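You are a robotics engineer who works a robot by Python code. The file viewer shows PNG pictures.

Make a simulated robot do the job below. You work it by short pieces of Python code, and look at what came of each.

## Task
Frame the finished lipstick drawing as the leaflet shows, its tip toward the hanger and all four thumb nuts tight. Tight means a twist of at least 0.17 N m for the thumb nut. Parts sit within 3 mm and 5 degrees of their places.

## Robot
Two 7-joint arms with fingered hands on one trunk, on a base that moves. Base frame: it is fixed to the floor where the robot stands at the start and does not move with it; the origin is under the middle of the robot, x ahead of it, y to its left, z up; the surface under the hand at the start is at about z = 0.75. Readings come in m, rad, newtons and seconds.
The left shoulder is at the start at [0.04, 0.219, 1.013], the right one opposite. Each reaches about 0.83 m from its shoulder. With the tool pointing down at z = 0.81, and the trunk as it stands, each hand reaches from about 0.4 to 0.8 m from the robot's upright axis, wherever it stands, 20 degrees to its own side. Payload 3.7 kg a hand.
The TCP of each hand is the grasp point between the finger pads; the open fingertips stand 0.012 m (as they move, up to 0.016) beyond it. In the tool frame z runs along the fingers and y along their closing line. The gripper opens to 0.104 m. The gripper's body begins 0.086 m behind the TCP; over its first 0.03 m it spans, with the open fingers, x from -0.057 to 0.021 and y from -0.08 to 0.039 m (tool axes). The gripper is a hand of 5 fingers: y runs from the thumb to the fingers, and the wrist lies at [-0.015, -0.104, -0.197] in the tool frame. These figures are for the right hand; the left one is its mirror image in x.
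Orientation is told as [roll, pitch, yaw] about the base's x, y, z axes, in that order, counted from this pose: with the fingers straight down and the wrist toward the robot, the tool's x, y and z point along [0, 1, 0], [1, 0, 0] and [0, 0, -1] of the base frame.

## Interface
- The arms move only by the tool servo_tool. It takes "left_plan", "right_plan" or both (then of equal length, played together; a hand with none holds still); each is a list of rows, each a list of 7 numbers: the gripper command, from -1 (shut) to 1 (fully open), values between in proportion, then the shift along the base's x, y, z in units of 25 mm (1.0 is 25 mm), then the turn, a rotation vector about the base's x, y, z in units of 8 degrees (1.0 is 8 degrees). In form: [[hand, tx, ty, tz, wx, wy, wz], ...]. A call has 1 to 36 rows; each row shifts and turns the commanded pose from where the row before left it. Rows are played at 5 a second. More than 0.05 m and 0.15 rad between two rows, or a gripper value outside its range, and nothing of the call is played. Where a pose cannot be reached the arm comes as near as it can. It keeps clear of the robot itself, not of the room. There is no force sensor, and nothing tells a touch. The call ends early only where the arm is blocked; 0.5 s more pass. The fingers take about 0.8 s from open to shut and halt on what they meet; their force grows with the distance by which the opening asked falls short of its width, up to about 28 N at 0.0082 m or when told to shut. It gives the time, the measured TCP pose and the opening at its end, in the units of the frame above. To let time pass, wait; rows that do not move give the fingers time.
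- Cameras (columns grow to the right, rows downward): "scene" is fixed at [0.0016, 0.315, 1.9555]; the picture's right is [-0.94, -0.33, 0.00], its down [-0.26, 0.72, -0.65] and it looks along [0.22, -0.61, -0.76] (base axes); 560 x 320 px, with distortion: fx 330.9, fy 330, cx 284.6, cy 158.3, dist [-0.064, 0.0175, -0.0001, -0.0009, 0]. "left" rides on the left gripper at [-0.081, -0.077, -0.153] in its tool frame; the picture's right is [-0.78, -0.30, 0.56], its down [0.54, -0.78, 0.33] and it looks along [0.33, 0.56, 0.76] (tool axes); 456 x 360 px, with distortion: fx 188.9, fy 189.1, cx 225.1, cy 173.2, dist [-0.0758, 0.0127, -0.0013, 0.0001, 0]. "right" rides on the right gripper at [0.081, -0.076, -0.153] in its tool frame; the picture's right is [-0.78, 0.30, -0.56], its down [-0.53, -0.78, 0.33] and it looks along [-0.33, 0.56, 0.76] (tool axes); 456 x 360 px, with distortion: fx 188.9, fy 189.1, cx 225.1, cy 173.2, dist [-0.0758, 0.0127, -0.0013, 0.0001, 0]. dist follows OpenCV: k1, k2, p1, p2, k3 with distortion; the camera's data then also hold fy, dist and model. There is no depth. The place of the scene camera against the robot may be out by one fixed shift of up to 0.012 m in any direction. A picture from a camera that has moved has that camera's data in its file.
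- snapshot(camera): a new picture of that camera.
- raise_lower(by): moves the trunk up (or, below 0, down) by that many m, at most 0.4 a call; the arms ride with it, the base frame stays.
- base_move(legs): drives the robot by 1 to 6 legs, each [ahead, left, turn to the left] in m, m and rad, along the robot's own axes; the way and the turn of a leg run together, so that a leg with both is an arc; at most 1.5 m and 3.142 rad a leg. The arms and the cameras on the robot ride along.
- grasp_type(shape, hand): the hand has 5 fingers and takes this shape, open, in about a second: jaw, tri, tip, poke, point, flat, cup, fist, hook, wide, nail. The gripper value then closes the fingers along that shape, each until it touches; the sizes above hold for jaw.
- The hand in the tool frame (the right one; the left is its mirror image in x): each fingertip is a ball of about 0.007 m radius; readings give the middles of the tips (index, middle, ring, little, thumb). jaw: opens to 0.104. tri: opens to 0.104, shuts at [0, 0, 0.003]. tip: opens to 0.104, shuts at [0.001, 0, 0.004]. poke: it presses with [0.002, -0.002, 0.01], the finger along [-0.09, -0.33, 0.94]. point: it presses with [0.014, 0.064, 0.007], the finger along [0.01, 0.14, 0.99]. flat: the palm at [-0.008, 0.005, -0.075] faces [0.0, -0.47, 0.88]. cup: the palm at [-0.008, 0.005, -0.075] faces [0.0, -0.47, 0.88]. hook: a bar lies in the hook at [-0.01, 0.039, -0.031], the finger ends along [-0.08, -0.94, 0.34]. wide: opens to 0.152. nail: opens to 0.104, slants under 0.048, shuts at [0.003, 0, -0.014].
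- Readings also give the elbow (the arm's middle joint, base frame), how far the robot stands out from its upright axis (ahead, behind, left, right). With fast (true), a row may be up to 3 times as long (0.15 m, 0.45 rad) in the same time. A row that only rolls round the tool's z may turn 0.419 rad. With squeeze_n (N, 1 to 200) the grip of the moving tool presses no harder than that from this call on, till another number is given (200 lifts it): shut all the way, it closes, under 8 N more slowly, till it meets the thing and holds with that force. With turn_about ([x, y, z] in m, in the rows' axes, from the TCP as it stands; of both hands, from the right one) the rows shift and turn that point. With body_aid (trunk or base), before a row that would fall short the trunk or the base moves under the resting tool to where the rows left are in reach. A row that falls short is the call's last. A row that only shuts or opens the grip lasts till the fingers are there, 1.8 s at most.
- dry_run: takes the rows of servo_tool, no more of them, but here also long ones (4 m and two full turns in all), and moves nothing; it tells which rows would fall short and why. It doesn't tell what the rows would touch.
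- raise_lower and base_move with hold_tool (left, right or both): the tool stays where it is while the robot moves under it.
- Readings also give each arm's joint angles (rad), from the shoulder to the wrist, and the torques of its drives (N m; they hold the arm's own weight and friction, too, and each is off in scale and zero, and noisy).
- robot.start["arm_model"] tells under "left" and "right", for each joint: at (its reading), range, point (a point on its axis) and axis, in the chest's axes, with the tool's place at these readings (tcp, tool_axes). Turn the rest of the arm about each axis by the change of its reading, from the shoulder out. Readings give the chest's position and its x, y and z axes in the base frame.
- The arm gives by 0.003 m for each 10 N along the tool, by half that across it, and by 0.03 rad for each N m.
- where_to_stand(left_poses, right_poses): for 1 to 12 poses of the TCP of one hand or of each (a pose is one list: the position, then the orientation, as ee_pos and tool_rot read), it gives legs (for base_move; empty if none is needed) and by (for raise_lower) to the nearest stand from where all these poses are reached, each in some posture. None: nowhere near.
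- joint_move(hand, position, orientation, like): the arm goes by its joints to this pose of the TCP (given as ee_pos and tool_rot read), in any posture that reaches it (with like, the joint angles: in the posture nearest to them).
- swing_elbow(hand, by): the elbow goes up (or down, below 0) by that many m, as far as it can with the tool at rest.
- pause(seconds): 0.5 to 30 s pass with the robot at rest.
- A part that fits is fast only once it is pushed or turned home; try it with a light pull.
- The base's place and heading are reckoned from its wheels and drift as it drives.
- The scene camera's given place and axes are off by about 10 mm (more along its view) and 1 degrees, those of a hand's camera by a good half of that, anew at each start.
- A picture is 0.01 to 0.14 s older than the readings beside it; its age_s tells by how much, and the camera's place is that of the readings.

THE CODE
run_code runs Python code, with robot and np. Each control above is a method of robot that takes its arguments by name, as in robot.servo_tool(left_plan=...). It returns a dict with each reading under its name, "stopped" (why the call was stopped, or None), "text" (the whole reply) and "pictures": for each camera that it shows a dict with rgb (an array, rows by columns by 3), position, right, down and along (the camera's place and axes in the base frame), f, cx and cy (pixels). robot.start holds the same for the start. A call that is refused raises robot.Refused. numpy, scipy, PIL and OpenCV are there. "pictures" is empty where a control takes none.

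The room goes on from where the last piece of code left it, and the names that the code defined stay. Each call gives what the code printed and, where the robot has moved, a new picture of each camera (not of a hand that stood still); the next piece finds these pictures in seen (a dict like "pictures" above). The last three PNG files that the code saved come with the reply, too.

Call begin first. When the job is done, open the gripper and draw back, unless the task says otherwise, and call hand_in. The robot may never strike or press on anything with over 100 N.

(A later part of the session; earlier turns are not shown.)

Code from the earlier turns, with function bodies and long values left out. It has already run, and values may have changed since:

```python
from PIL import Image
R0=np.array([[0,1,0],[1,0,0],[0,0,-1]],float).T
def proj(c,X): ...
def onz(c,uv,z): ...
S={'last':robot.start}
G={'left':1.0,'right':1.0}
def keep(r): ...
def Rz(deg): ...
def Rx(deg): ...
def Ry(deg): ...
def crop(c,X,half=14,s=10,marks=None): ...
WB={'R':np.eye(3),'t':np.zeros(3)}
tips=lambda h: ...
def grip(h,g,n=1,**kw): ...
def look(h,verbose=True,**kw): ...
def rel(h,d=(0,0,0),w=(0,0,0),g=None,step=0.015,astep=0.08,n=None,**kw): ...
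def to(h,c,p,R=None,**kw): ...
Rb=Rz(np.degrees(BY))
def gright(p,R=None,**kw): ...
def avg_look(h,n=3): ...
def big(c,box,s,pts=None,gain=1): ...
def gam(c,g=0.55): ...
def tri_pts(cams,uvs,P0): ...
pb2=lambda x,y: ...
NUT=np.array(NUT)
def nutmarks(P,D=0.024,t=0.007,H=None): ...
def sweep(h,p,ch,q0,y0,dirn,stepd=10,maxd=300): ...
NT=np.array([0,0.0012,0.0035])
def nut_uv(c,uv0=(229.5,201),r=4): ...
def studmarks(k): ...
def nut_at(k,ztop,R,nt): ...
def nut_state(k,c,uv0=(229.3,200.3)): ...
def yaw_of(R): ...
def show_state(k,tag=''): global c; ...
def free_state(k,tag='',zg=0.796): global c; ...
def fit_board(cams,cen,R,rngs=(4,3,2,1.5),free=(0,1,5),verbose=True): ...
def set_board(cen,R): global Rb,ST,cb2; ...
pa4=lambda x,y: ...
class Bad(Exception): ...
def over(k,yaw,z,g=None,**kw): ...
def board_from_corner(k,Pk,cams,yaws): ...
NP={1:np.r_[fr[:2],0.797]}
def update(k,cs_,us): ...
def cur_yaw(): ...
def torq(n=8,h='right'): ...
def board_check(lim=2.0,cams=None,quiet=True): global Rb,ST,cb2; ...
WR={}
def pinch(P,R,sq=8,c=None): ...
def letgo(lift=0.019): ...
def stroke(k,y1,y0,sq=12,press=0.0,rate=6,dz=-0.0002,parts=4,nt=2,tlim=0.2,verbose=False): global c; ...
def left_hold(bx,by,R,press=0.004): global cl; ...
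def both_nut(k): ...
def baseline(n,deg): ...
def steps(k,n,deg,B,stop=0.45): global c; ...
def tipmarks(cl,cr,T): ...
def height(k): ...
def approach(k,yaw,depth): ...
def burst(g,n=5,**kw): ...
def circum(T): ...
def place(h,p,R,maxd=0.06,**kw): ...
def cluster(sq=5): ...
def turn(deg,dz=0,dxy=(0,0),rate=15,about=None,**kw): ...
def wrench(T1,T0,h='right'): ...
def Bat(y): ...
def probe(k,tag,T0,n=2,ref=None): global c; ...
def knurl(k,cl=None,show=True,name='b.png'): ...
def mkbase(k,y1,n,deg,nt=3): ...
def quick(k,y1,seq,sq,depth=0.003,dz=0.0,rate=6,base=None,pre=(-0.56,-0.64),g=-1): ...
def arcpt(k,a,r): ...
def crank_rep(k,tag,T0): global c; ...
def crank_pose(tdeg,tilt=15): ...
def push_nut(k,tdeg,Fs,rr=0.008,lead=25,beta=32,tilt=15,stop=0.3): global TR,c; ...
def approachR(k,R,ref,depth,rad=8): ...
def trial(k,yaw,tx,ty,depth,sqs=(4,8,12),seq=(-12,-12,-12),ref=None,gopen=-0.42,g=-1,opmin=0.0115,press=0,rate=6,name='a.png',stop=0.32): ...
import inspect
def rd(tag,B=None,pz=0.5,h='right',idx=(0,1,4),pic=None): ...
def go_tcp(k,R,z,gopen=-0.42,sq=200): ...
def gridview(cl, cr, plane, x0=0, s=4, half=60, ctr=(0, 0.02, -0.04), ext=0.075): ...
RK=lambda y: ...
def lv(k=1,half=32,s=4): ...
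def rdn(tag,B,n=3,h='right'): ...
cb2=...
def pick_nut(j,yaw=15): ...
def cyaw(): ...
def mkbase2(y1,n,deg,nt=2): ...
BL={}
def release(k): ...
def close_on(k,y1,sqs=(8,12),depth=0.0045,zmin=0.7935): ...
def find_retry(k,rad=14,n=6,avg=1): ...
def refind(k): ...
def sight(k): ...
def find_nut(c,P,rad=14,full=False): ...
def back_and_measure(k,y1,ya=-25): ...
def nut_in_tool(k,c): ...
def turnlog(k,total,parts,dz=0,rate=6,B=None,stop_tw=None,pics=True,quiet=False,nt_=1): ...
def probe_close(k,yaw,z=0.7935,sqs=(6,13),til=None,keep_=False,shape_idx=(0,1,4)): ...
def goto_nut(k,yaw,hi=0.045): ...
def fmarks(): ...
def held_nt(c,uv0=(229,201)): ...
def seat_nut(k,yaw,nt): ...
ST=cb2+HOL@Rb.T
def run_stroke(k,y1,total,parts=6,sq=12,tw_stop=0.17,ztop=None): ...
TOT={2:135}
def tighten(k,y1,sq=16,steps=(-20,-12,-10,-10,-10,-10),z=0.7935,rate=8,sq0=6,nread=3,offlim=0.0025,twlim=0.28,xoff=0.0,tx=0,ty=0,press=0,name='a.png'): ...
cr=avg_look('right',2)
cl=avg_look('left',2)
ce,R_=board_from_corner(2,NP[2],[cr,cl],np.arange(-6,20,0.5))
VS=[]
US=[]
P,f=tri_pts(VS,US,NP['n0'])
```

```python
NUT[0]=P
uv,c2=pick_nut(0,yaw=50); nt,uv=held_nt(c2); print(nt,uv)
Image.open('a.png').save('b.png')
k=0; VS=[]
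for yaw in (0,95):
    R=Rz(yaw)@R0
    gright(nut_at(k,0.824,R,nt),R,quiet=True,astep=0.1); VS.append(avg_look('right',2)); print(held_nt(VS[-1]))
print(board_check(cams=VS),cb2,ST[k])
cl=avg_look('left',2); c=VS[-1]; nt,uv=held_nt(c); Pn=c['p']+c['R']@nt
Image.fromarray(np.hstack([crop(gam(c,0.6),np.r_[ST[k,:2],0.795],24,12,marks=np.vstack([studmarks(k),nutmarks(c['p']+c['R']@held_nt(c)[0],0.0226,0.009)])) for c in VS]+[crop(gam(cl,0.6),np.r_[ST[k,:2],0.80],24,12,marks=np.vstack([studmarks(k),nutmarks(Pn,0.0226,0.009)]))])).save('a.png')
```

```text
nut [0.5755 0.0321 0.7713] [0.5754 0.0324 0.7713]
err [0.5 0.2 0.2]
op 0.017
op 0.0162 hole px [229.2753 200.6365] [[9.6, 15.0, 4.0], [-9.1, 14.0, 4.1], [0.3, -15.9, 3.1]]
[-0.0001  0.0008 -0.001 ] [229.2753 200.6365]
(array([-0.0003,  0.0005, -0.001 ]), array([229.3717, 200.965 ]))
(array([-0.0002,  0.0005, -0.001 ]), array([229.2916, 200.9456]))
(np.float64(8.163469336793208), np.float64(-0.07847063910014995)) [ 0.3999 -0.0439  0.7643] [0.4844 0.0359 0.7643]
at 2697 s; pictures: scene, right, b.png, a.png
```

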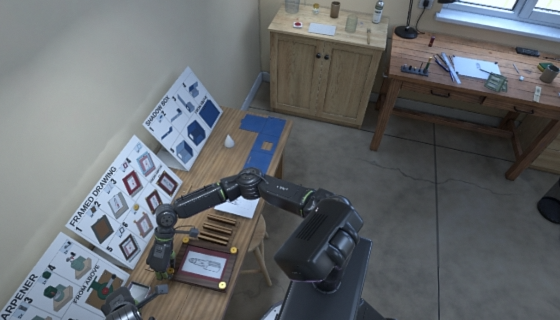

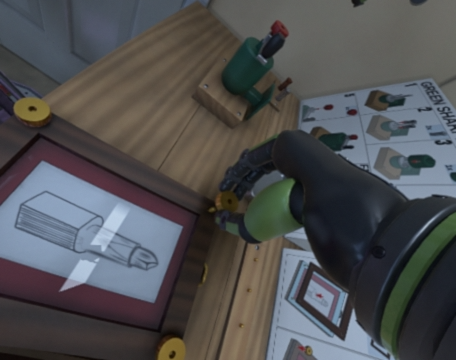

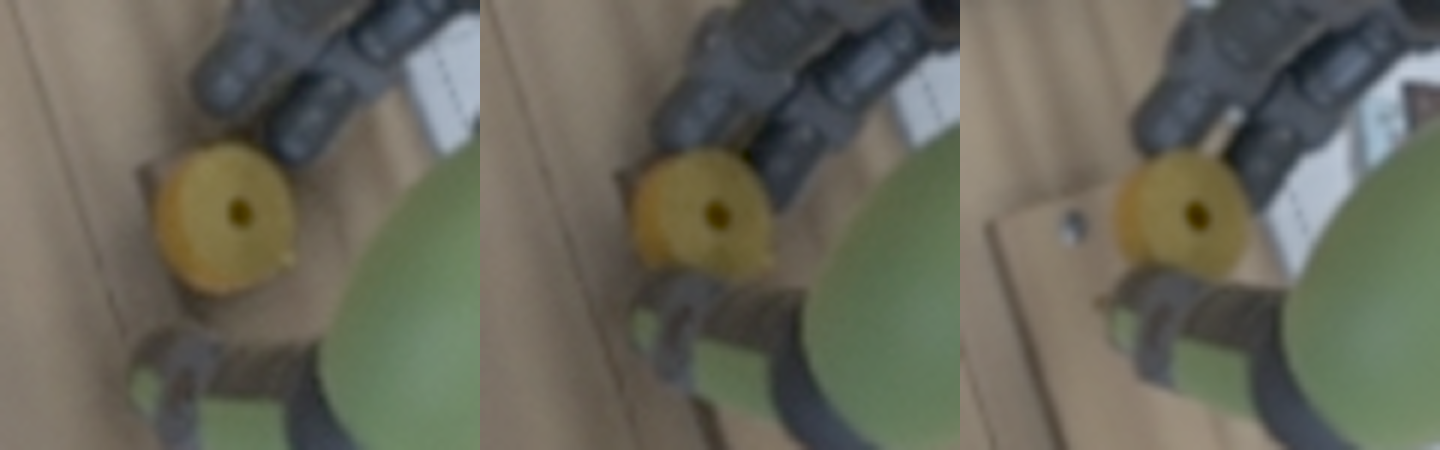

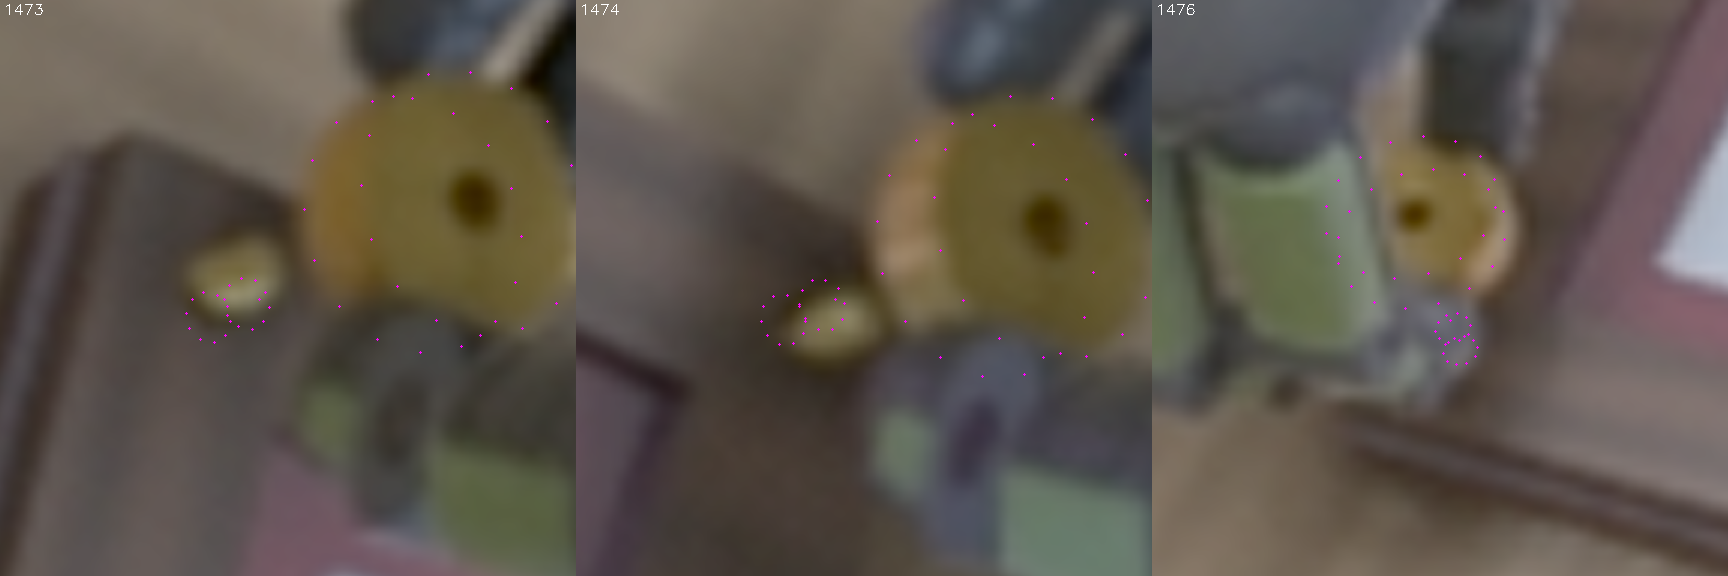

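```python
Pm=np.r_[ST[0,:2],0.7835]; us=[proj(VS[0],Pm[None])[0]+[0.7,-2.75],proj(VS[1],Pm[None])[0]+[2.25,1.2]]
P,f=tri_pts(VS,us,Pm); print(P,f,(P-Pm)*1000)
cb2[:2]+=(P-Pm)[:2]; ce,R_=fit_board(VS+[cl],cb2,Rb,rngs=(2,1.5,1.5)); set_board(ce,R_); print(ST[0],P)
ST[0,:2]=0.5*(ST[0,:2]+P[:2])
Image.fromarray(np.hstack([crop(gam(c,0.6),np.r_[ST[0,:2],0.787],16,16,marks=studmarks(0)) for c in VS])).save('a.png')
```

```text
[0.4877 0.0364 0.7835] [-0.0444  0.0874  0.0916  0.0379] [ 3.344   0.4253 -0.0082]
fit [ 0.4029 -0.0435  0.7742  0.      0.      0.0017  0.1596  0.2156  0.0103  0.114   0.1695] n 347 med px 0.26
board [ 0.4029 -0.0435] yaw 8.26 from first place mm [ -7.4 -19.9]
[0.4873 0.0365 0.7643] [0.4877 0.0364 0.7835]
at 2697 s; pictures: a.png
```

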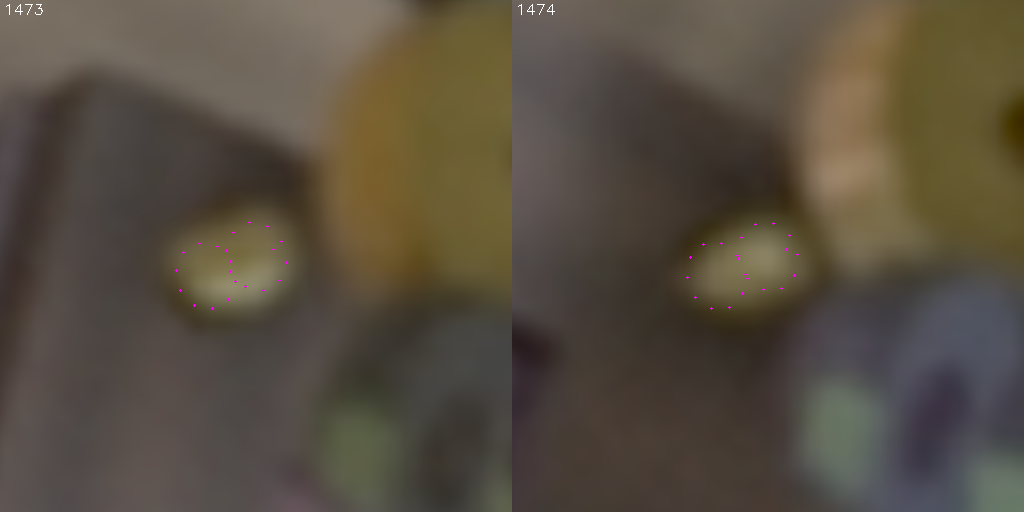

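```python
def seat_nut(k,yaw,nt,n=16):
    R=Rz(yaw)@R0; grip('right',-1,1,squeeze_n=8)
    c=place('right',nut_at(k,0.8065,R,nt),R,tol=0.0006,n=3); uv0=held_nt(c)[1]; B=torq(2).mean(0); WR['ref']=NT; til=[]
    for i in range(n):
        e=nut_at(k,0.8,R,nt)-c['p']; e[2]=0; top=(c['p']+c['R']@nt)[2]
        dz=0.0014 if (np.linalg.norm(e)<0.0011 or top<0.802) else 0.0
        rel('right',WB['R'].T@((0.3 if dz else 0.55)*e+[0,0,-dz]),n=1); c=look('right',False); w=wrench(np.array(S['last']['right_joint torques']),B)
        uv,z,res=nut_state(k,c,uv0); top=(c['p']+c['R']@nt)[2]
        print(i,'dz',dz,'top %.1f'%(top*1000),'xy err',np.round((nut_at(k,0.8,R,nt)-c['p'])[:2]*1000,1),'uv',np.round(uv,1),'z by sight %.1f res %.1f'%(z*1000,res),'F',np.round(w[:3]),'op %.1f'%(S['last']['right_opening']*1000))
        til.append(big(gam(c,0.6),(205,175,255,225),3))
        if w[2]<-4 or np.linalg.norm(uv-uv0)>1.8 or top<0.7958: break
    Image.fromarray(np.hstack(til[-12:])).save('a.png')
seat_nut(0,95,nt)
```

```text
placed err mm [0.2 0.7 0.3] deg 0.43
0 dz 0.0014 top 804.6 xy err [-0.2 -0.1] uv [228.9 200.4] z by sight 804.6 res 0.5 F [ 0.  0. -1.] op 14.8
1 dz 0.0014 top 803.0 xy err [-1.   0.9] uv [228.9 200.4] z by sight 802.7 res 0.7 F [ 0.  1. -1.] op 14.8
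2 dz 0.0 top 803.0 xy err [-1.1  0.7] uv [228.7 200.1] z by sight 802.8 res 0.4 F [-0.  0. -0.] op 14.8
3 dz 0.0 top 803.1 xy err [ 0.7 -0.5] uv [228.7 199.9] z by sight 802.7 res 2.1 F [-1. -0. -1.] op 14.4
4 dz 0.0014 top 802.9 xy err [1.  0.3] uv [228.7 200.3] z by sight 801.2 res 1.3 F [-0. -1. -1.] op 13.3
5 dz 0.0014 top 800.6 xy err [ 0.4 -0.1] uv [228.6 200.2] z by sight 799.8 res 1.4 F [-0.  0. -1.] op 13.3
6 dz 0.0014 top 799.4 xy err [ 0.3 -0.2] uv [228.7 200.3] z by sight 798.9 res 1.2 F [-1. -0. -0.] op 13.2
7 dz 0.0014 top 798.0 xy err [ 0.1 -0.1] uv [229.3 201.6] z by sight 797.7 res 0.5 F [-1.  1. -0.] op 13.2
8 dz 0.0014 top 797.2 xy err [-0.2 -0.5] uv [228.8 200.5] z by sight 797.3 res 0.7 F [-0.  2. -3.] op 13.2
9 dz 0.0014 top 796.5 xy err [-0.4 -0.4] uv [229.5 201.5] z by sight 797.2 res 0.7 F [ 0.  2. -5.] op 13.4
at 2705 s; pictures: scene, right, a.png
```

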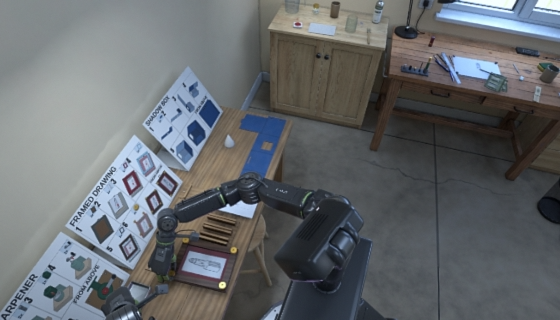

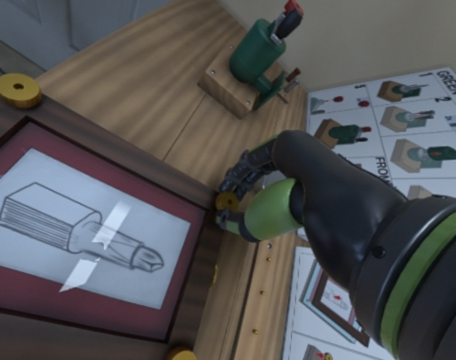

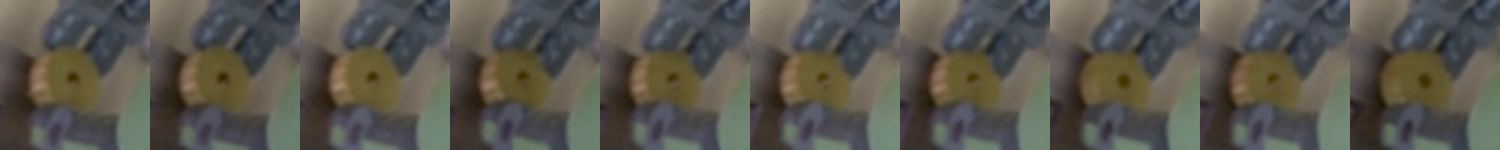

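```python
NP[0]=np.r_[ST[0,:2],0.7973]
rel('left',[0,0.01,0.07],step=0.02); print(S['last']['stands out'],S['last']['left_elbow'])
t=robot.dry_run(right_plan=[[G['right'],0,0,0,0,0,-1.25]]*14)['text']; print(t[:300])
assert t.startswith('every row')
def first_turn(k,total,parts=4):
    c=look('right',False); nt,Pn=nut_in_tool(k,c); til=[]
    for i in range(parts):
        turn(total/parts,dz=-0.0003/parts,rate=6,about=np.r_[0.7*nt[:2]+0.3*NT[:2],NT[2]]); c=look('right',False); nt,Pn=nut_in_tool(k,c); til.append(big(gam(c,0.6),(200,170,260,230),4))
        print('%.0f'%yaw_of(c['R']),np.round(nt*1000,1),np.round((Pn-NP[k])*1000,1),S['last']['right_opening'])
        if np.linalg.norm(Pn-NP[k])>0.005: raise Bad('moved')
    Image.fromarray(np.hstack(til)).save('a.png')
first_turn(0,-130); release(0); TOT[0]=130; print(NP[0],ST[0])
BL[0]=mkbase2(105,7,-20,nt=3)
```

```text
[0.613, 0.37, 0.481, 0.345] [0.2374, 0.4171, 1.0267]
every row is in reach
right fingertips at the last pose, as now bent (base frame): [[0.503, 0.029, 0.791], [0.491, 0.017, 0.79], [0.467, 0.018, 0.859], [0.458, 0.012, 0.864], [0.477, 0.043, 0.791]]
62 [-0.2  0.3 -1.7] [0.3 0.3 0. ] 0.0124
30 [-0.3  0.6 -1.3] [ 0.1 -0.2  0. ] 0.0125
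-3 [-0.5  0.8 -1. ] [-0.9  0.4  0. ] 0.0125
-35 [-0.2  0.6 -1.8] [-0.7  1.1  0. ] 0.0125
[0.487  0.0371 0.7973] [0.4875 0.0364 0.7643]
[[105.    17.67  -0.64   4.94   1.71   0.86   0.31  -0.04   1.31   0.18  -1.43   0.92   1.92  -1.23  -1.24]
 [ 85.    16.81  -0.37   5.82   1.22   0.59   0.62  -0.05   1.33   0.31  -1.51   1.19   1.8   -0.96  -0.76]
 [ 65.    16.38  -0.26   6.04   1.12   0.18   0.88  -0.03   1.39   0.38  -1.64   1.39   1.52  -0.76  -0.16]
 [ 45.    15.8   -0.45   5.96   0.27  -0.15   0.77  -0.08   1.42   0.38  -1.71   1.52   1.12  -0.78   0.53]
 [ 25.    15.64  -0.58   5.98   0.98  -0.52   0.51  -0.06   1.39   0.34  -1.68   1.58   0.85  -1.     1.03]
 [  5.    15.78  -0.35   5.65   0.94  -0.69   0.25  -0.03   1.37   0.25  -1.66   1.57   0.74  -1.27   1.4 ]
 [-15.    15.41  -0.8    5.52   1.02  -0.81   0.01  -0.08   1.35   0.14  -1.64   1.48   0.71  -1.5    1.68]
 [-35.    15.73  -1.16   5.     1.27  -0.69  -0.18  -0.01   1.32   0.02  -1.59   1.33   0.72  -1.71   1.91]]
at 2736 s; pictures: scene, right, left, a.png
```

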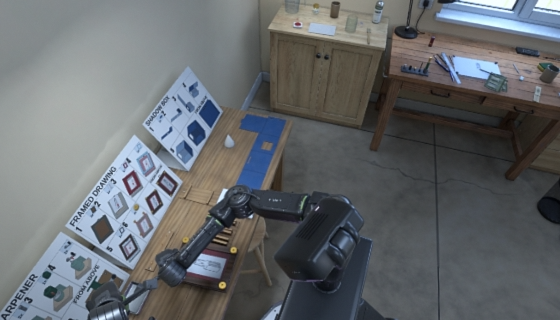

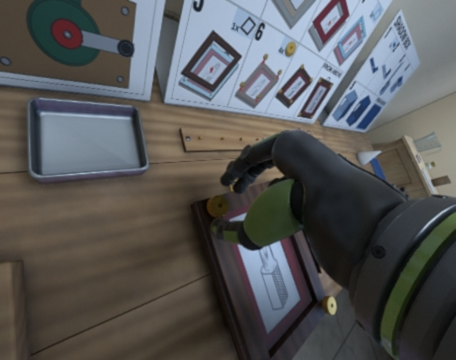

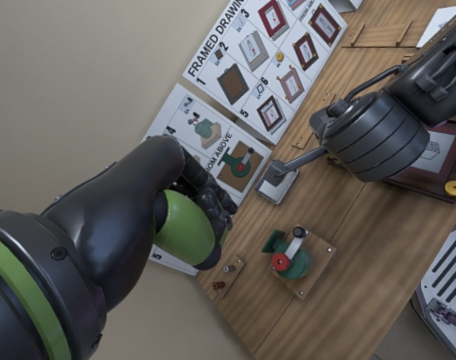

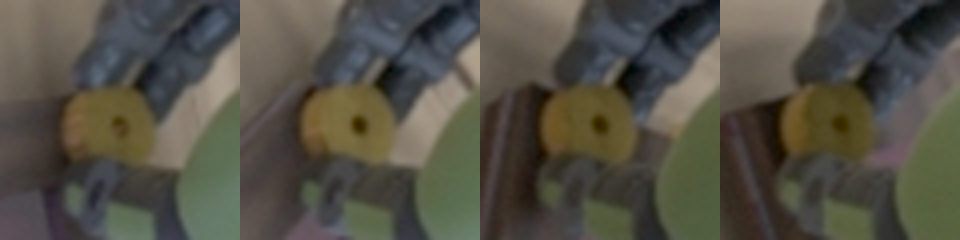

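```python
r=keep(robot.swing_elbow(hand='left',by=-0.06)); print(r['stands out'],r['left_elbow'],r['stopped'])
back_and_measure(0,105,ya=-35); NP[0][2]=0.7970
for s_ in range(5):
    why=run_stroke(0,105,-140,parts=4); back_and_measure(0,105,ya=-35); NP[0][2]=max(0.794,0.7973-TOT[0]*0.0008/360)
    if why: break
```

```text
[0.586, 0.367, 0.436, 0.275] [0.2515, 0.3746, 0.9979] None
nut [487.07  36.91 797.16] res 0.1
z 796.7 e [0.3 0.2] tw/x/op -0.10/-1.2/16 0.14/-1.5/16 0.03/-1.6/16 0.01/-2.1/16 None total 270 nut [486.93  35.6  796.41] res 0.4
z 795.9 e [0.1 0.2] tw/x/op 0.05/-0.4/14 -0.01/-0.4/12 0.05/-0.3/14 0.02/-0.4/13 None total 410 nut [487.49  35.1  795.73] res 0.2
z 796.1 e [0.2 0.9] tw/x/op -0.02/-0.2/15 0.05/-0.5/15 0.05/-0.7/15 0.03/-0.9/14 None total 550 nut [487.87  34.52 795.69] res 0.5
z 796.3 e [0.4 0.1] tw/x/op -0.01/-0.2/16 0.02/-0.0/16 0.01/0.3/16 0.09/0.2/16 None total 690 nut [488.34  34.17 794.94] res 0.8
z 794.6 e [0.1 0.4] tw/x/op 0.03/0.5/16 0.11/1.1/16 -0.06/0.9/16 0.02/1.4/17 None total 830 nut [487.59  34.89 795.08] res 0.1
at 2830 s; pictures: scene, right, a.png
```

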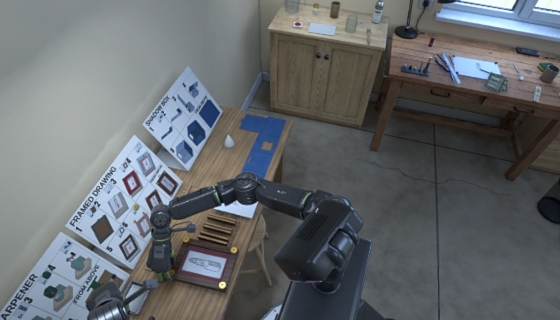

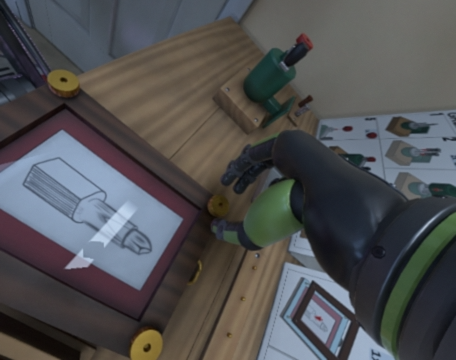

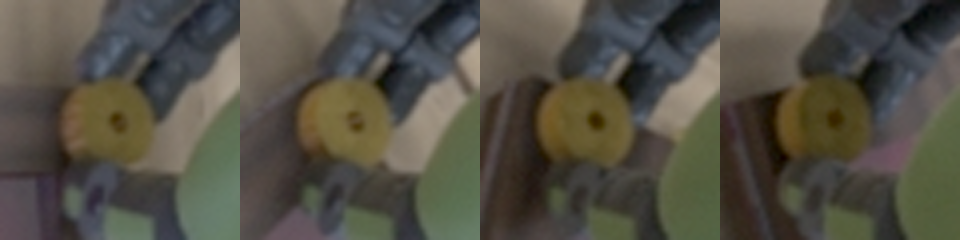

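```python
for s_ in range(6):
    fine=TOT[0]>1150
    why=run_stroke(0,105,-140,parts=7 if fine else 4,sq=13 if fine else 12,tw_stop=0.16)
    if why: break
    back_and_measure(0,105,ya=-35); NP[0][2]=max(0.794,0.7971-TOT[0]*0.0008/360)
```

```text
z 794.6 e [0.  0.3] tw/x/op 0.03/-0.7/15 0.06/-0.7/15 0.03/-0.8/16 0.05/-1.0/15 None total 970 nut [488.57  33.71 794.25] res 0.8
z 794.6 e [ 0.2 -0.4] tw/x/op 0.05/-0.3/16 0.08/-0.5/15 0.06/-0.8/15 0.04/-0.4/16 None total 1110 nut [489.07  32.83 794.21] res 0.5
z 794.0 e [0.3 0.2] tw/x/op 0.10/0.4/14 0.05/-0.1/14 0.07/-0.2/14 0.03/-0.1/14 None total 1250 nut [488.84  32.44 793.9 ] res 0.1
z 794.8 e [0.6 0.1] tw/x/op 0.09/-0.3/14 0.01/-0.6/13 0.12/-0.3/14 -0.00/-1.3/13 -0.06/-0.7/14 0.09/-0.7/14 0.09/-0.8/14 None total 1390 nut [488.82  32.17 793.87] res 0.4
z 793.5 e [ 0.6 -0.8] tw/x/op 0.06/-0.7/14 0.06/-0.6/14 0.10/-0.5/14 0.08/-0.6/14 0.11/-0.4/14 0.21/-0.8/14 twist total 1510
at 2921 s; pictures: scene, right, a.png
```

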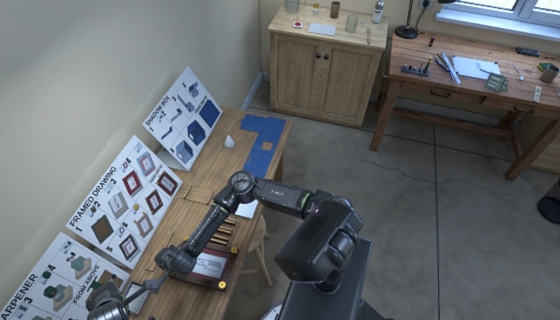

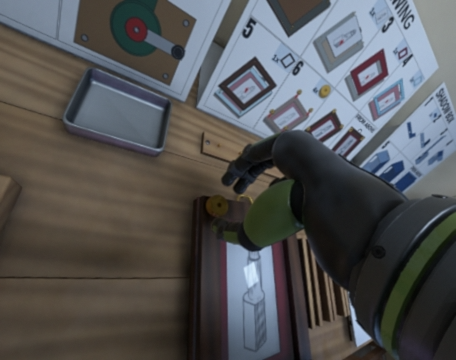

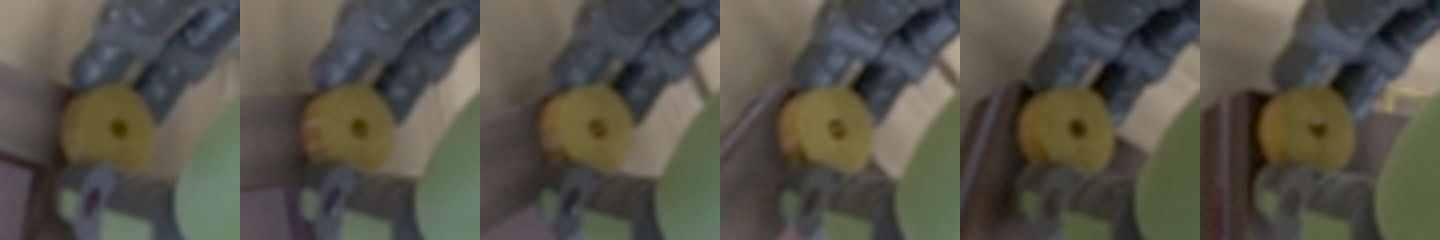

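```python
src=inspect.getsource(tighten).replace('nt[0]>0.005','nt[0]>0.0033')
exec(src)
tighten(0,90,sq=19,xoff=0.0012,steps=(-25,-12,-10,-10,-8),rate=13)
```

```text
k0 yaw 90 sq 19 xoff 1.2 tilt 0 0 z 793.8 e [-0.1 -0.5]  closed nut [2.7 0.3] op 14.9 thumb [  0.3 -16.1   3. ]
  yaw   65 dz -1.3 op 13.9 nut [3.2 1.2] x [ 9.3 -9.  -3.3] y [ 14.6  13.1 -15.2] F [-3 -1  0] tw [0.05 0.02 0.02] = 0.03
  yaw   53 dz -1.7 op 14.6 nut [2.6 0.9] x [ 7.7 -8.5  0. ] y [ 15.5  11.9 -14.4] F [-3  0  0] tw [0.15 0.07 0.09] = 0.10
  yaw   43 dz -3.4 op 15.0 nut [1.3 0.7] x [  7.7 -10.    6.7] y [ 15.5  12.8 -15.1] F [ 1 -1  0] tw [0.18 0.24 0.17] = 0.20
  yaw   33 dz -1.7 op 15.2 nut [-0.3  0.7] x [ 8.7 -9.3  0.5] y [ 16.1  13.9 -14.5] F [-1  1  0] tw [0.06 0.01 0.08] = 0.05
  yaw   25 dz -1.5 op 14.6 nut [-1.2  0.2] x [ 8.2 -9.7 -1.8] y [ 13.1  13.6 -16.4] F [-1  1 -1] tw [0.08 0.04 0.01] = 0.04
  against released: tw 0.00 F [-1.7  0.7 -0.2] (baseline says 0.04)   None nut moved [ 1.4 -2.9]
at 2947 s; pictures: scene, right, a.png
```

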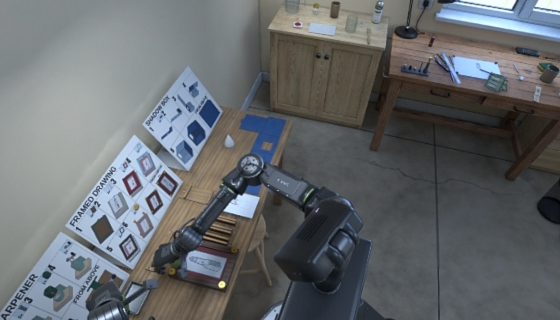

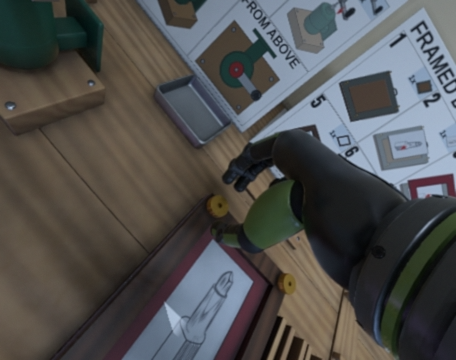

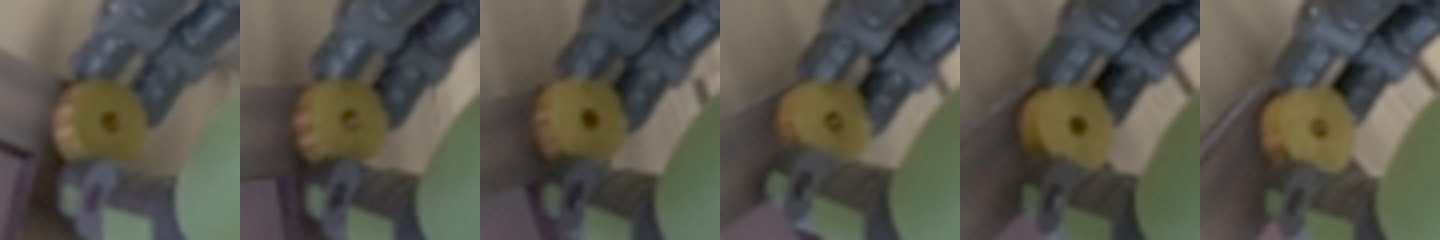

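```python
tighten(0,85,sq=17,xoff=0.0,z=0.7940,steps=(-20,-15,-12,-10,-10,-10),rate=8)
```

```text
k0 yaw 85 sq 17 xoff 0.0 tilt 0 0 z 794.1 e [-0.1  0.7]  closed nut [0.3 1.5] op 16.6 thumb [  0.  -16.    1.4]
  yaw   65 dz -0.2 op 15.6 nut [-1.3  0.8] x [  9.5 -10.3  -3.5] y [ 12.8  15.1 -14.3] F [ 1 -2  2] tw [0.09 0.05 0.04] = 0.06
  yaw   50 dz 1.1 op 15.1 nut [-2.4  0.7] x [ 8.8 -9.3 -1.9] y [ 11.7  16.  -15.4] F [1 3 1] tw [0.27 0.13 0.21] = 0.20
  yaw   37 dz 1.4 op 11.4 nut [-2.4  0.7] x [ 7.9 -7.8  9.4] y [ 7.4 12.2  2.1] F [-2 -5  2] tw [0.11 0.1  0.05] = 0.09
  against released: tw 0.04 F [-2.7 -4.7  1.6] (baseline says 0.04)   off nut moved [ 1.1 -5.8]
at 2966 s; pictures: scene, right, a.png
```

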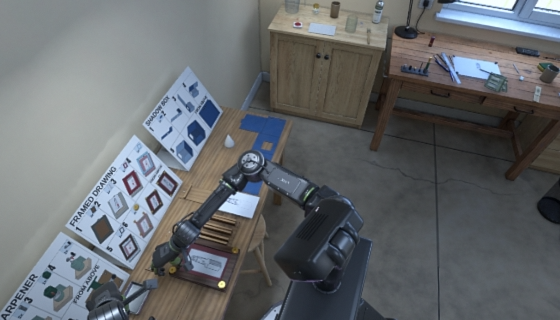

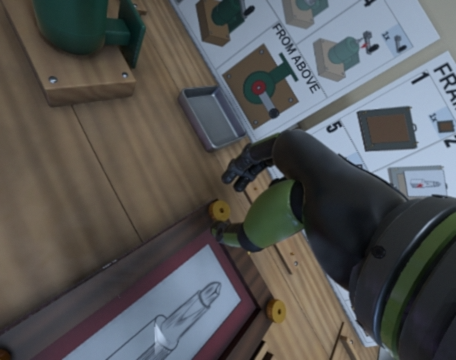

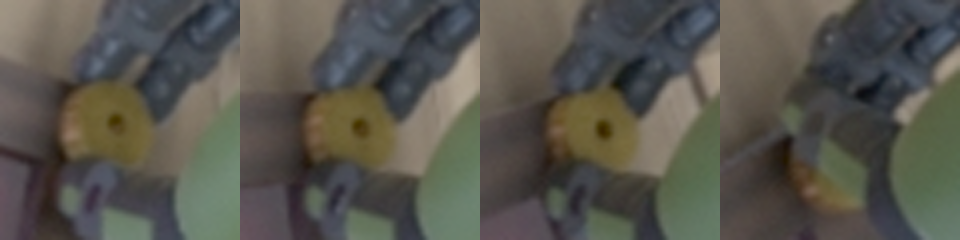

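```python
def tighten2(k,y1,sq=18,n=10,step=-7,first=-16,z=0.7937,xt=0.0008,gain=0.6,twlim=0.27,name='a.png'):
    R=Rz(y1)@R0; WR['ref']=NT; ref=NT+[xt,0,0]
    grip('right',-0.35,1,squeeze_n=6)
    turn(y1+6-cyaw(),rate=12); turn(-6,rate=6); refind(k)
    for j in range(3):
        c,e=approachR(k,R,ref,NP[k][2]+NT[2]-z)
        if np.linalg.norm(e[:2])<0.001 and abs(e[2])<0.0009: break
    p0=np.array(S['last']['right_ee_pos']); zc=c['p'][2]; til=[]; P0=NP[k].copy(); Pn=P0; why=None; tws=[]; Tl=None
    print('k%d yaw %.0f sq %d z %.1f e %s'%(k,y1,sq,zc*1000,np.round(e[:2]*1000,1)),end='')
    for s_ in (6,13,sq):
        grip('right',-1,1,squeeze_n=s_); r=S['last']
        if r['right_ee_pos'][2]-p0[2]>0.0035 or r['right_opening']<0.009: why='jump at %d'%s_; break
    if why is None:
        c=look('right',False); nt,Pn=nut_in_tool(k,c); print('  closed nut',np.round(nt[:2]*1000,1),'op %.1f'%(S['last']['right_opening']*1000))
        if abs(nt[0]-xt)>0.0017: why='bad start'
    if why is None:
        for i in range(n):
            dx=np.clip(gain*(nt[0]-xt),-0.0015,0.0015); zz=zc+S['last']['right_ee_pos'][2]-p0[2]
            turn(first if i==0 else step,dz=float(np.clip(0.5*(z-zz),-0.0004,0.0008)),dxy=(c['R'][:,0]*dx)[:2],rate=8,about=ref); r=S['last']; tp=tips('right'); T=np.array(r['right_joint torques']); y=(np.degrees(r['right_tool_rot'][2])+90)%360-90
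            w=wrench(T,BL[k](y)); ex=''
            if -w[5]>0.2: Ts=np.vstack([T,torq(2)]); Tl=Ts.mean(0); ex=str(np.round([-wrench(t,BL[k](y))[5] for t in Ts],2)); w=wrench(Tl,BL[k](y))
            else: Tl=T
            c=look('right',False); lost=False
            try: nt,Pn=nut_in_tool(k,c)
            except Bad: lost=True
            tws.append(-w[5]); til.append(big(gam(c,0.6),(200,170,260,230),3))
            print('  yaw %4.0f z %.1f op %.0f nut %s x %s y %s F %s tw %.2f %s'%(y,(zc+r['right_ee_pos'][2]-p0[2])*1000,r['right_opening']*1000,np.round(nt[:2]*1000,1),np.round(tp[[0,1,4],0]*1000,1),np.round(tp[[0,1,4],1]*1000,1),np.round(w[:3]).astype(int),-w[5],ex))
            if lost or abs(nt[0]-xt)>0.0028 or tips('right')[4,0]-nt[0]>0.004: why='off'; break
            if r['right_ee_pos'][2]-p0[2]>0.0035 or r['right_opening']<0.009: why='jump'; break
            if -w[5]>twlim: why='twist'; break
    grip('right',-0.25,1,squeeze_n=6)
    if Tl is not None:
        T0=torq(4).mean(0); w=wrench(Tl,T0); print('  against released: tw %.2f F %s'%(-w[5],np.round(w[:3],1)),end='')
    rel('right',[0,0,0.02],step=0.007)
    if til and name: Image.fromarray(np.hstack(til[-10:])).save(name)
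    NP[k][:2]=Pn[:2]; refind(k); print('  ',why,'nut moved',np.round((NP[k]-P0)[:2]*1000,1))
    return why
why=tighten2(0,80)
if why=='bad start': why=tighten2(0,75)
```

```text
k0 yaw 80 sq 18 z 794.1 e [-0.1  0.2]  closed nut [1. 1.] op 15.9
  yaw   64 z 794.7 op 15 nut [0.4 1.5] x [ 9.  -8.9 -1.3] y [ 14.7  13.9 -15.5] F [-2 -2  1] tw 0.15 
  yaw   57 z 793.0 op 15 nut [0.1 0.9] x [ 9.7 -8.1 -2.3] y [ 13.4  15.2 -14.7] F [ 1 -1  0] tw 0.14 [0.21 0.06 0.16]
  yaw   50 z 792.7 op 15 nut [-0.2  0.9] x [ 9.7 -8.4  0.9] y [ 13.5  13.7 -15.1] F [ 2 -3 -2] tw 0.20 
  yaw   43 z 793.3 op 15 nut [-0.1  0.8] x [ 9.7 -8.3  0.9] y [ 13.5  15.1 -15.1] F [ 4 -2  1] tw 0.34 [0.36 0.32 0.34]
  against released: tw 0.23 F [ 1.6 -2.1  1.9]   twist nut moved [-0.1 -0.1]
at 2987 s; pictures: scene, right, a.png
```

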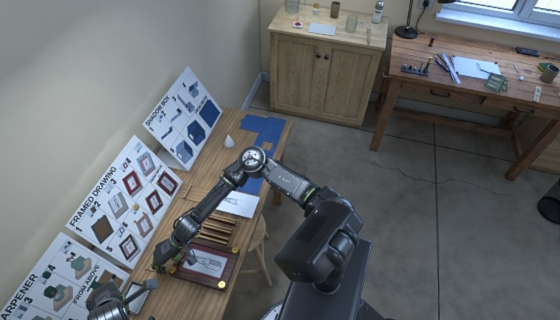

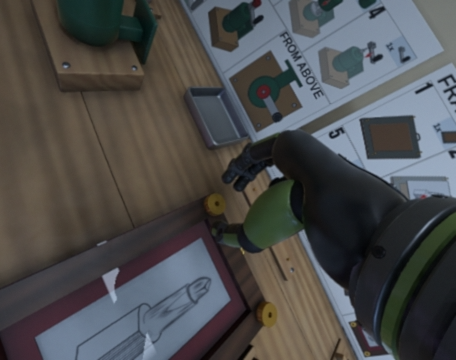

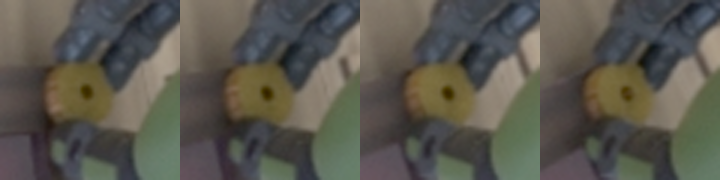

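```python
why=tighten2(0,85,sq=19,twlim=0.32,n=9)
if why=='bad start': why=tighten2(0,78,sq=19,twlim=0.32,n=9)
```

```text
k0 yaw 85 sq 19 z 793.6 e [-0.  -0.4]  closed nut [0.8 0.8] op 15.6
  yaw   69 z 794.3 op 15 nut [-0.2  1.6] x [10.4 -8.5 -2.5] y [ 15.4  15.7 -14.7] F [ 3 -2  1] tw 0.07 
  yaw   62 z 793.1 op 15 nut [2.6 1.6] x [  9.5 -10.   -1.4] y [ 16.2  12.4 -14.4] F [-1  1  1] tw 0.05 
  yaw   55 z 793.2 op 15 nut [2.3 2. ] x [ 9.9 -9.8 -3.3] y [ 15.5  13.1 -12.4] F [-1  1  1] tw 0.12 
  yaw   48 z 795.3 op 14 nut [3.5 2.2] x [10.4 -9.5 -2. ] y [ 17.   12.5 -12.8] F [1 0 1] tw 0.24 [0.32 0.25 0.17]
  yaw   41 z 793.9 op 14 nut [3.7 2. ] x [ 9.1 -9.5 -0.9] y [ 17.4  12.5 -13.5] F [-1  2 -1] tw 0.31 [0.28 0.3  0.36]
  against released: tw 0.25 F [-3.2  2.2  0. ]   off nut moved [-2.3  2.4]
at 3005 s; pictures: scene, a.png
```

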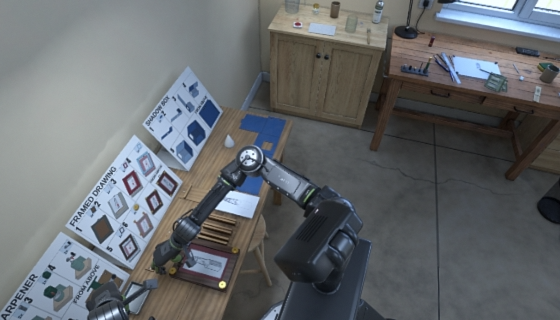

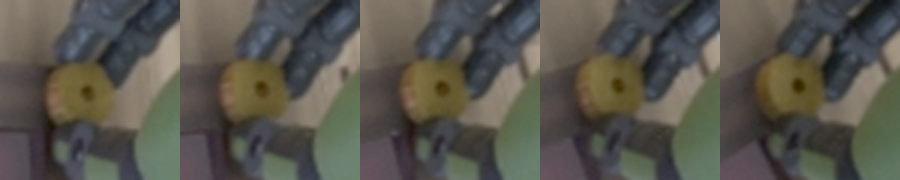

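```python
def refit(kref):
    cr=avg_look('right',2); cl=avg_look('left',2)
    ce,R_=board_from_corner(kref,NP[kref],[cr,cl],np.arange(-4,18,0.5)); set_board(ce,R_)
    for j in range(4):
        if j!=kref: NP[j]=np.r_[ST[j,:2],0.7938]
    print('ref nut minus stud',np.round((NP[kref]-ST[kref])[:2]*1000,1))
NP[0][2]=0.7938; refit(0)
goto_nut(1,60); refind(1); print(np.round((NP[1]-ST[1])[:2]*1000,1))
why=tighten2(1,85,sq=18,twlim=0.28,n=9)
if why=='bad start': why=tighten2(1,78,sq=18,twlim=0.28,n=9)
```

```text
fit [ 0.4015 -0.0504  0.7742  0.      0.     -0.0035  0.1596  0.2156  0.0103  0.114   0.1695] n 226 med px 0.40
board [ 0.4015 -0.0504] yaw 5.80 from first place mm [ -8.8 -26.8]
ref nut minus stud [0.6 0. ]
[0.1 0.5]
k1 yaw 85 sq 18 z 793.9 e [ 0.4 -0.4]  closed nut [1.  0.8] op 15.7
  yaw   69 z 794.2 op 14 nut [-0.3  0.9] x [ 7.7 -8.  -2.8] y [ 13.1  15.3 -15.6] F [ 4 -1 -2] tw 0.19 [0.25 0.18 0.15]
  yaw   62 z 793.8 op 14 nut [-0.3  0.7] x [10.  -9.7 -3.9] y [ 12.3  14.3 -14.5] F [ 4  0 -2] tw 0.23 [0.26 0.22 0.21]
  yaw   55 z 794.9 op 14 nut [-0.3  0.7] x [ 6.  -9.4 12.9] y [ 7.8 11.3  1.6] F [ 3 -7  1] tw 0.16 
  against released: tw 0.13 F [ 1.9 -7.7  2.3]   off nut moved [ 1.6 -2.9]
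at 3024 s; pictures: scene, right, a.png
```

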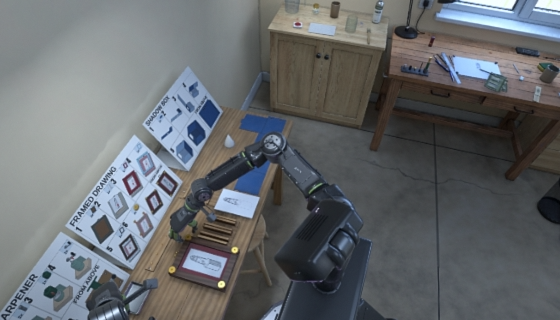

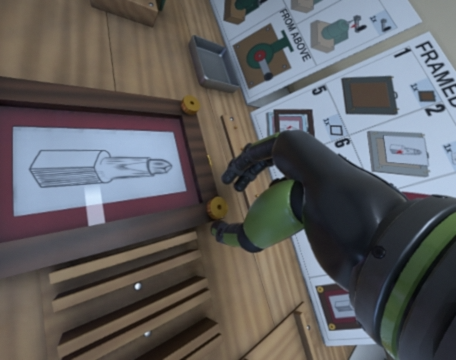

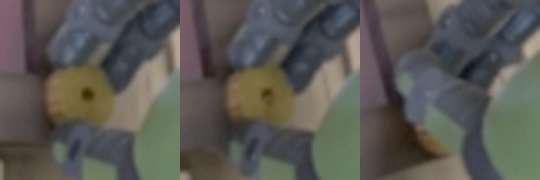

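```python
why=tighten2(1,100,sq=18,twlim=0.27,n=9,xt=0.0018)
if why=='bad start': why=tighten2(1,93,sq=18,twlim=0.27,n=9,xt=0.0018)
```

```text
k1 yaw 100 sq 18 z 793.7 e [-0.6  0.4]  closed nut [3.  1.3] op 16.0
  yaw   84 z 795.2 op 14 nut [1.2 1.1] x [10.2 -9.  -4.7] y [ 14.8  12.7 -13.1] F [-3 -1 -1] tw 0.07 
  yaw   77 z 794.9 op 14 nut [1.8 0.5] x [ 9.9 -9.  -4.5] y [ 14.   12.7 -14.4] F [-2 -1 -2] tw 0.10 
  yaw   70 z 794.8 op 15 nut [0.7 0.7] x [ 8.6 -9.6 -4.5] y [ 16.   12.8 -14.4] F [-1 -1 -3] tw 0.27 [0.32 0.22 0.28]
  against released: tw 0.27 F [-0.7 -1.7 -2.8]   twist nut moved [ 0.4 -0.3]
at 3039 s; pictures: scene, right, a.png
```

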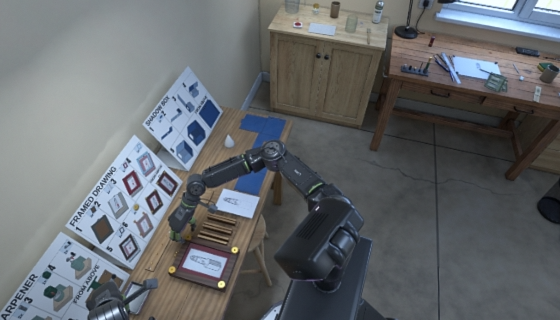

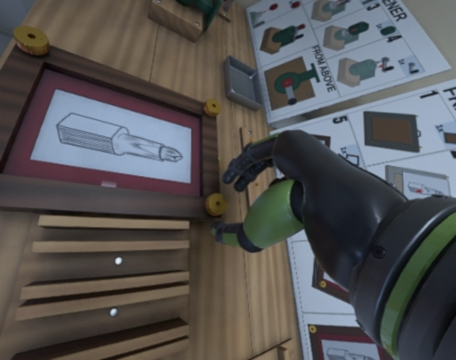

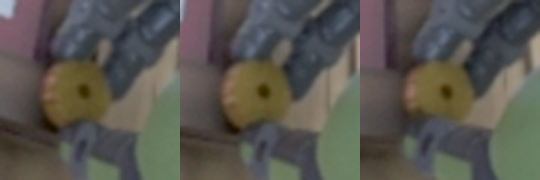

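```python
refit(1)
goto_nut(2,80); refind(2); print(np.round((NP[2]-ST[2])[:2]*1000,1))
why=tighten2(2,110,sq=18,twlim=0.26,n=9,xt=0.0015)
if why=='bad start': why=tighten2(2,103,sq=18,twlim=0.26,n=9,xt=0.0015)
```

```text
fit [ 0.4043 -0.0507  0.7742  0.      0.      0.0013  0.1596  0.2156  0.0103  0.114   0.1695] n 348 med px 0.20
board [ 0.4043 -0.0507] yaw 4.57 from first place mm [ -5.9 -27.1]
ref nut minus stud [-0.1  0.4]
[-0.7 -0.9]
k2 yaw 110 sq 18 z 793.8 e [ 0.1 -0.2]  closed nut [1.7 1.5] op 16.7
  yaw   94 z 793.7 op 15 nut [1.  1.2] x [10.2 -8.9 -2.4] y [ 14.9  14.2 -14.6] F [ 2 -2  0] tw 0.14 [0.2  0.06 0.16]
  yaw   87 z 793.9 op 15 nut [0.2 1.2] x [10.3 -8.9 -0.3] y [ 13.4  14.2 -14.8] F [ 3 -2  1] tw 0.22 [0.29 0.23 0.15]
  yaw   80 z 794.1 op 14 nut [0.4 1.4] x [ 9.9 -8.8 -0.7] y [ 13.1  14.1 -14.2] F [ 3 -3  0] tw 0.33 [0.29 0.35 0.34]
  against released: tw 0.30 F [ 2.8 -3.8  0.7]   twist nut moved [-0.5 -0.8]
at 3064 s; pictures: scene, right, a.png
```

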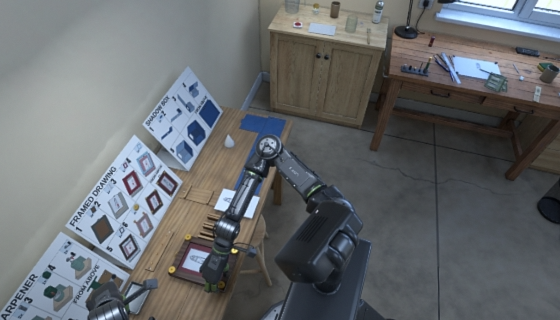

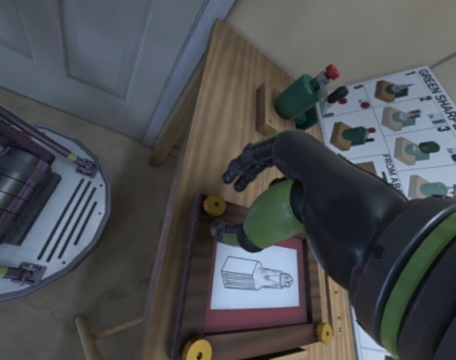

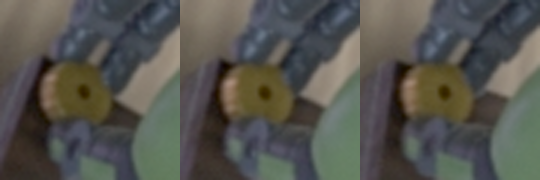

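```python
goto_nut(3,80); refind(3); print(np.round((NP[3]-ST[3])[:2]*1000,1))
why=tighten2(3,105,sq=18,twlim=0.26,n=9,xt=0.0015)
if why=='bad start': why=tighten2(3,98,sq=18,twlim=0.26,n=9,xt=0.0015)
```

```text
[ 0.7 -0. ]
k3 yaw 105 sq 18 z 794.0 e [ 0.4 -0.4]  closed nut [1.6 1.2] op 16.0
  yaw   89 z 793.4 op 16 nut [0.5 1.7] x [ 10.1 -10.4  -1.7] y [ 14.7  13.8 -15.1] F [ 2 -2  0] tw 0.04 
  yaw   82 z 793.3 op 16 nut [-0.4  1.1] x [ 9.  -9.5 -1.7] y [ 14.1  13.8 -15.1] F [ 3  0 -1] tw 0.19 [0.22 0.13 0.22]
  yaw   75 z 793.4 op 15 nut [-0.   0.7] x [ 9.  -8.5 -1.7] y [ 14.1  14.9 -15.1] F [ 5  0 -3] tw 0.39 [0.38 0.45 0.32]
  against released: tw 0.34 F [ 5.1 -1.1 -1.7]   twist nut moved [ 3.3 -1. ]
at 3083 s; pictures: scene, right, a.png
```

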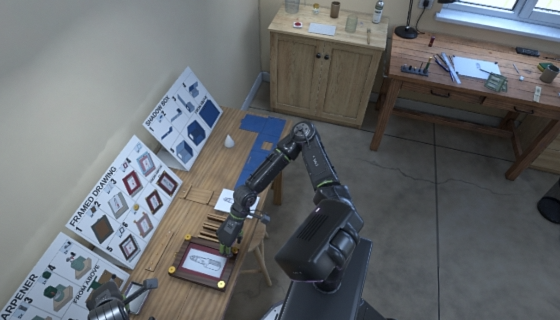

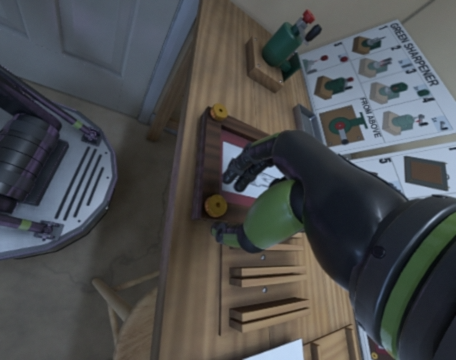

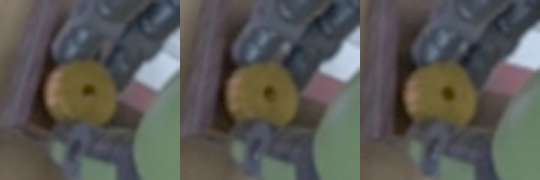

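```python
refit(3)
goto_nut(0,60); refind(0); print(np.round((NP[0]-ST[0])[:2]*1000,1))
why=tighten2(0,98,sq=18,twlim=0.29,n=8,xt=0.0015)
if why=='bad start': why=tighten2(0,91,sq=18,twlim=0.29,n=8,xt=0.0015)
```

```text
fit [ 0.4047 -0.0508  0.7742  0.      0.      0.0182  0.1596  0.2156  0.0103  0.114   0.1695] n 223 med px 0.30
board [ 0.4047 -0.0508] yaw 5.04 from first place mm [ -5.6 -27.2]
ref nut minus stud [1.3 0.5]
[ 0.9 -0.4]
k0 yaw 98 sq 18 z 793.8 e [-0.1  0.1]  closed nut [1.5 0.9] op 14.8
  yaw   82 z 794.1 op 14 nut [1.2 0.4] x [ 9.5 -8.  -2.9] y [ 13.9  13.9 -14.8] F [-1 -5  1] tw 0.12 
  yaw   75 z 794.0 op 14 nut [2.  1.1] x [ 7.9 -7.5 -4.2] y [ 15.1  13.3 -14.9] F [-2 -4  1] tw 0.14 
  yaw   68 z 793.8 op 14 nut [-0.4  0.9] x [  8.6 -10.2   0.9] y [ 14.  13. -15.] F [ 2 -4  0] tw 0.24 [0.28 0.2  0.24]
  yaw   61 z 793.2 op 14 nut [-0.7  0.4] x [ 9.4 -8.8  0.4] y [ 13.4  14.7 -15.7] F [ 4 -5 -2] tw 0.31 [0.28 0.4  0.23]
  against released: tw 0.26 F [ 2.9 -4.3 -1.6]   twist nut moved [0.5 0.2]
at 3106 s; pictures: scene, right, a.png
```

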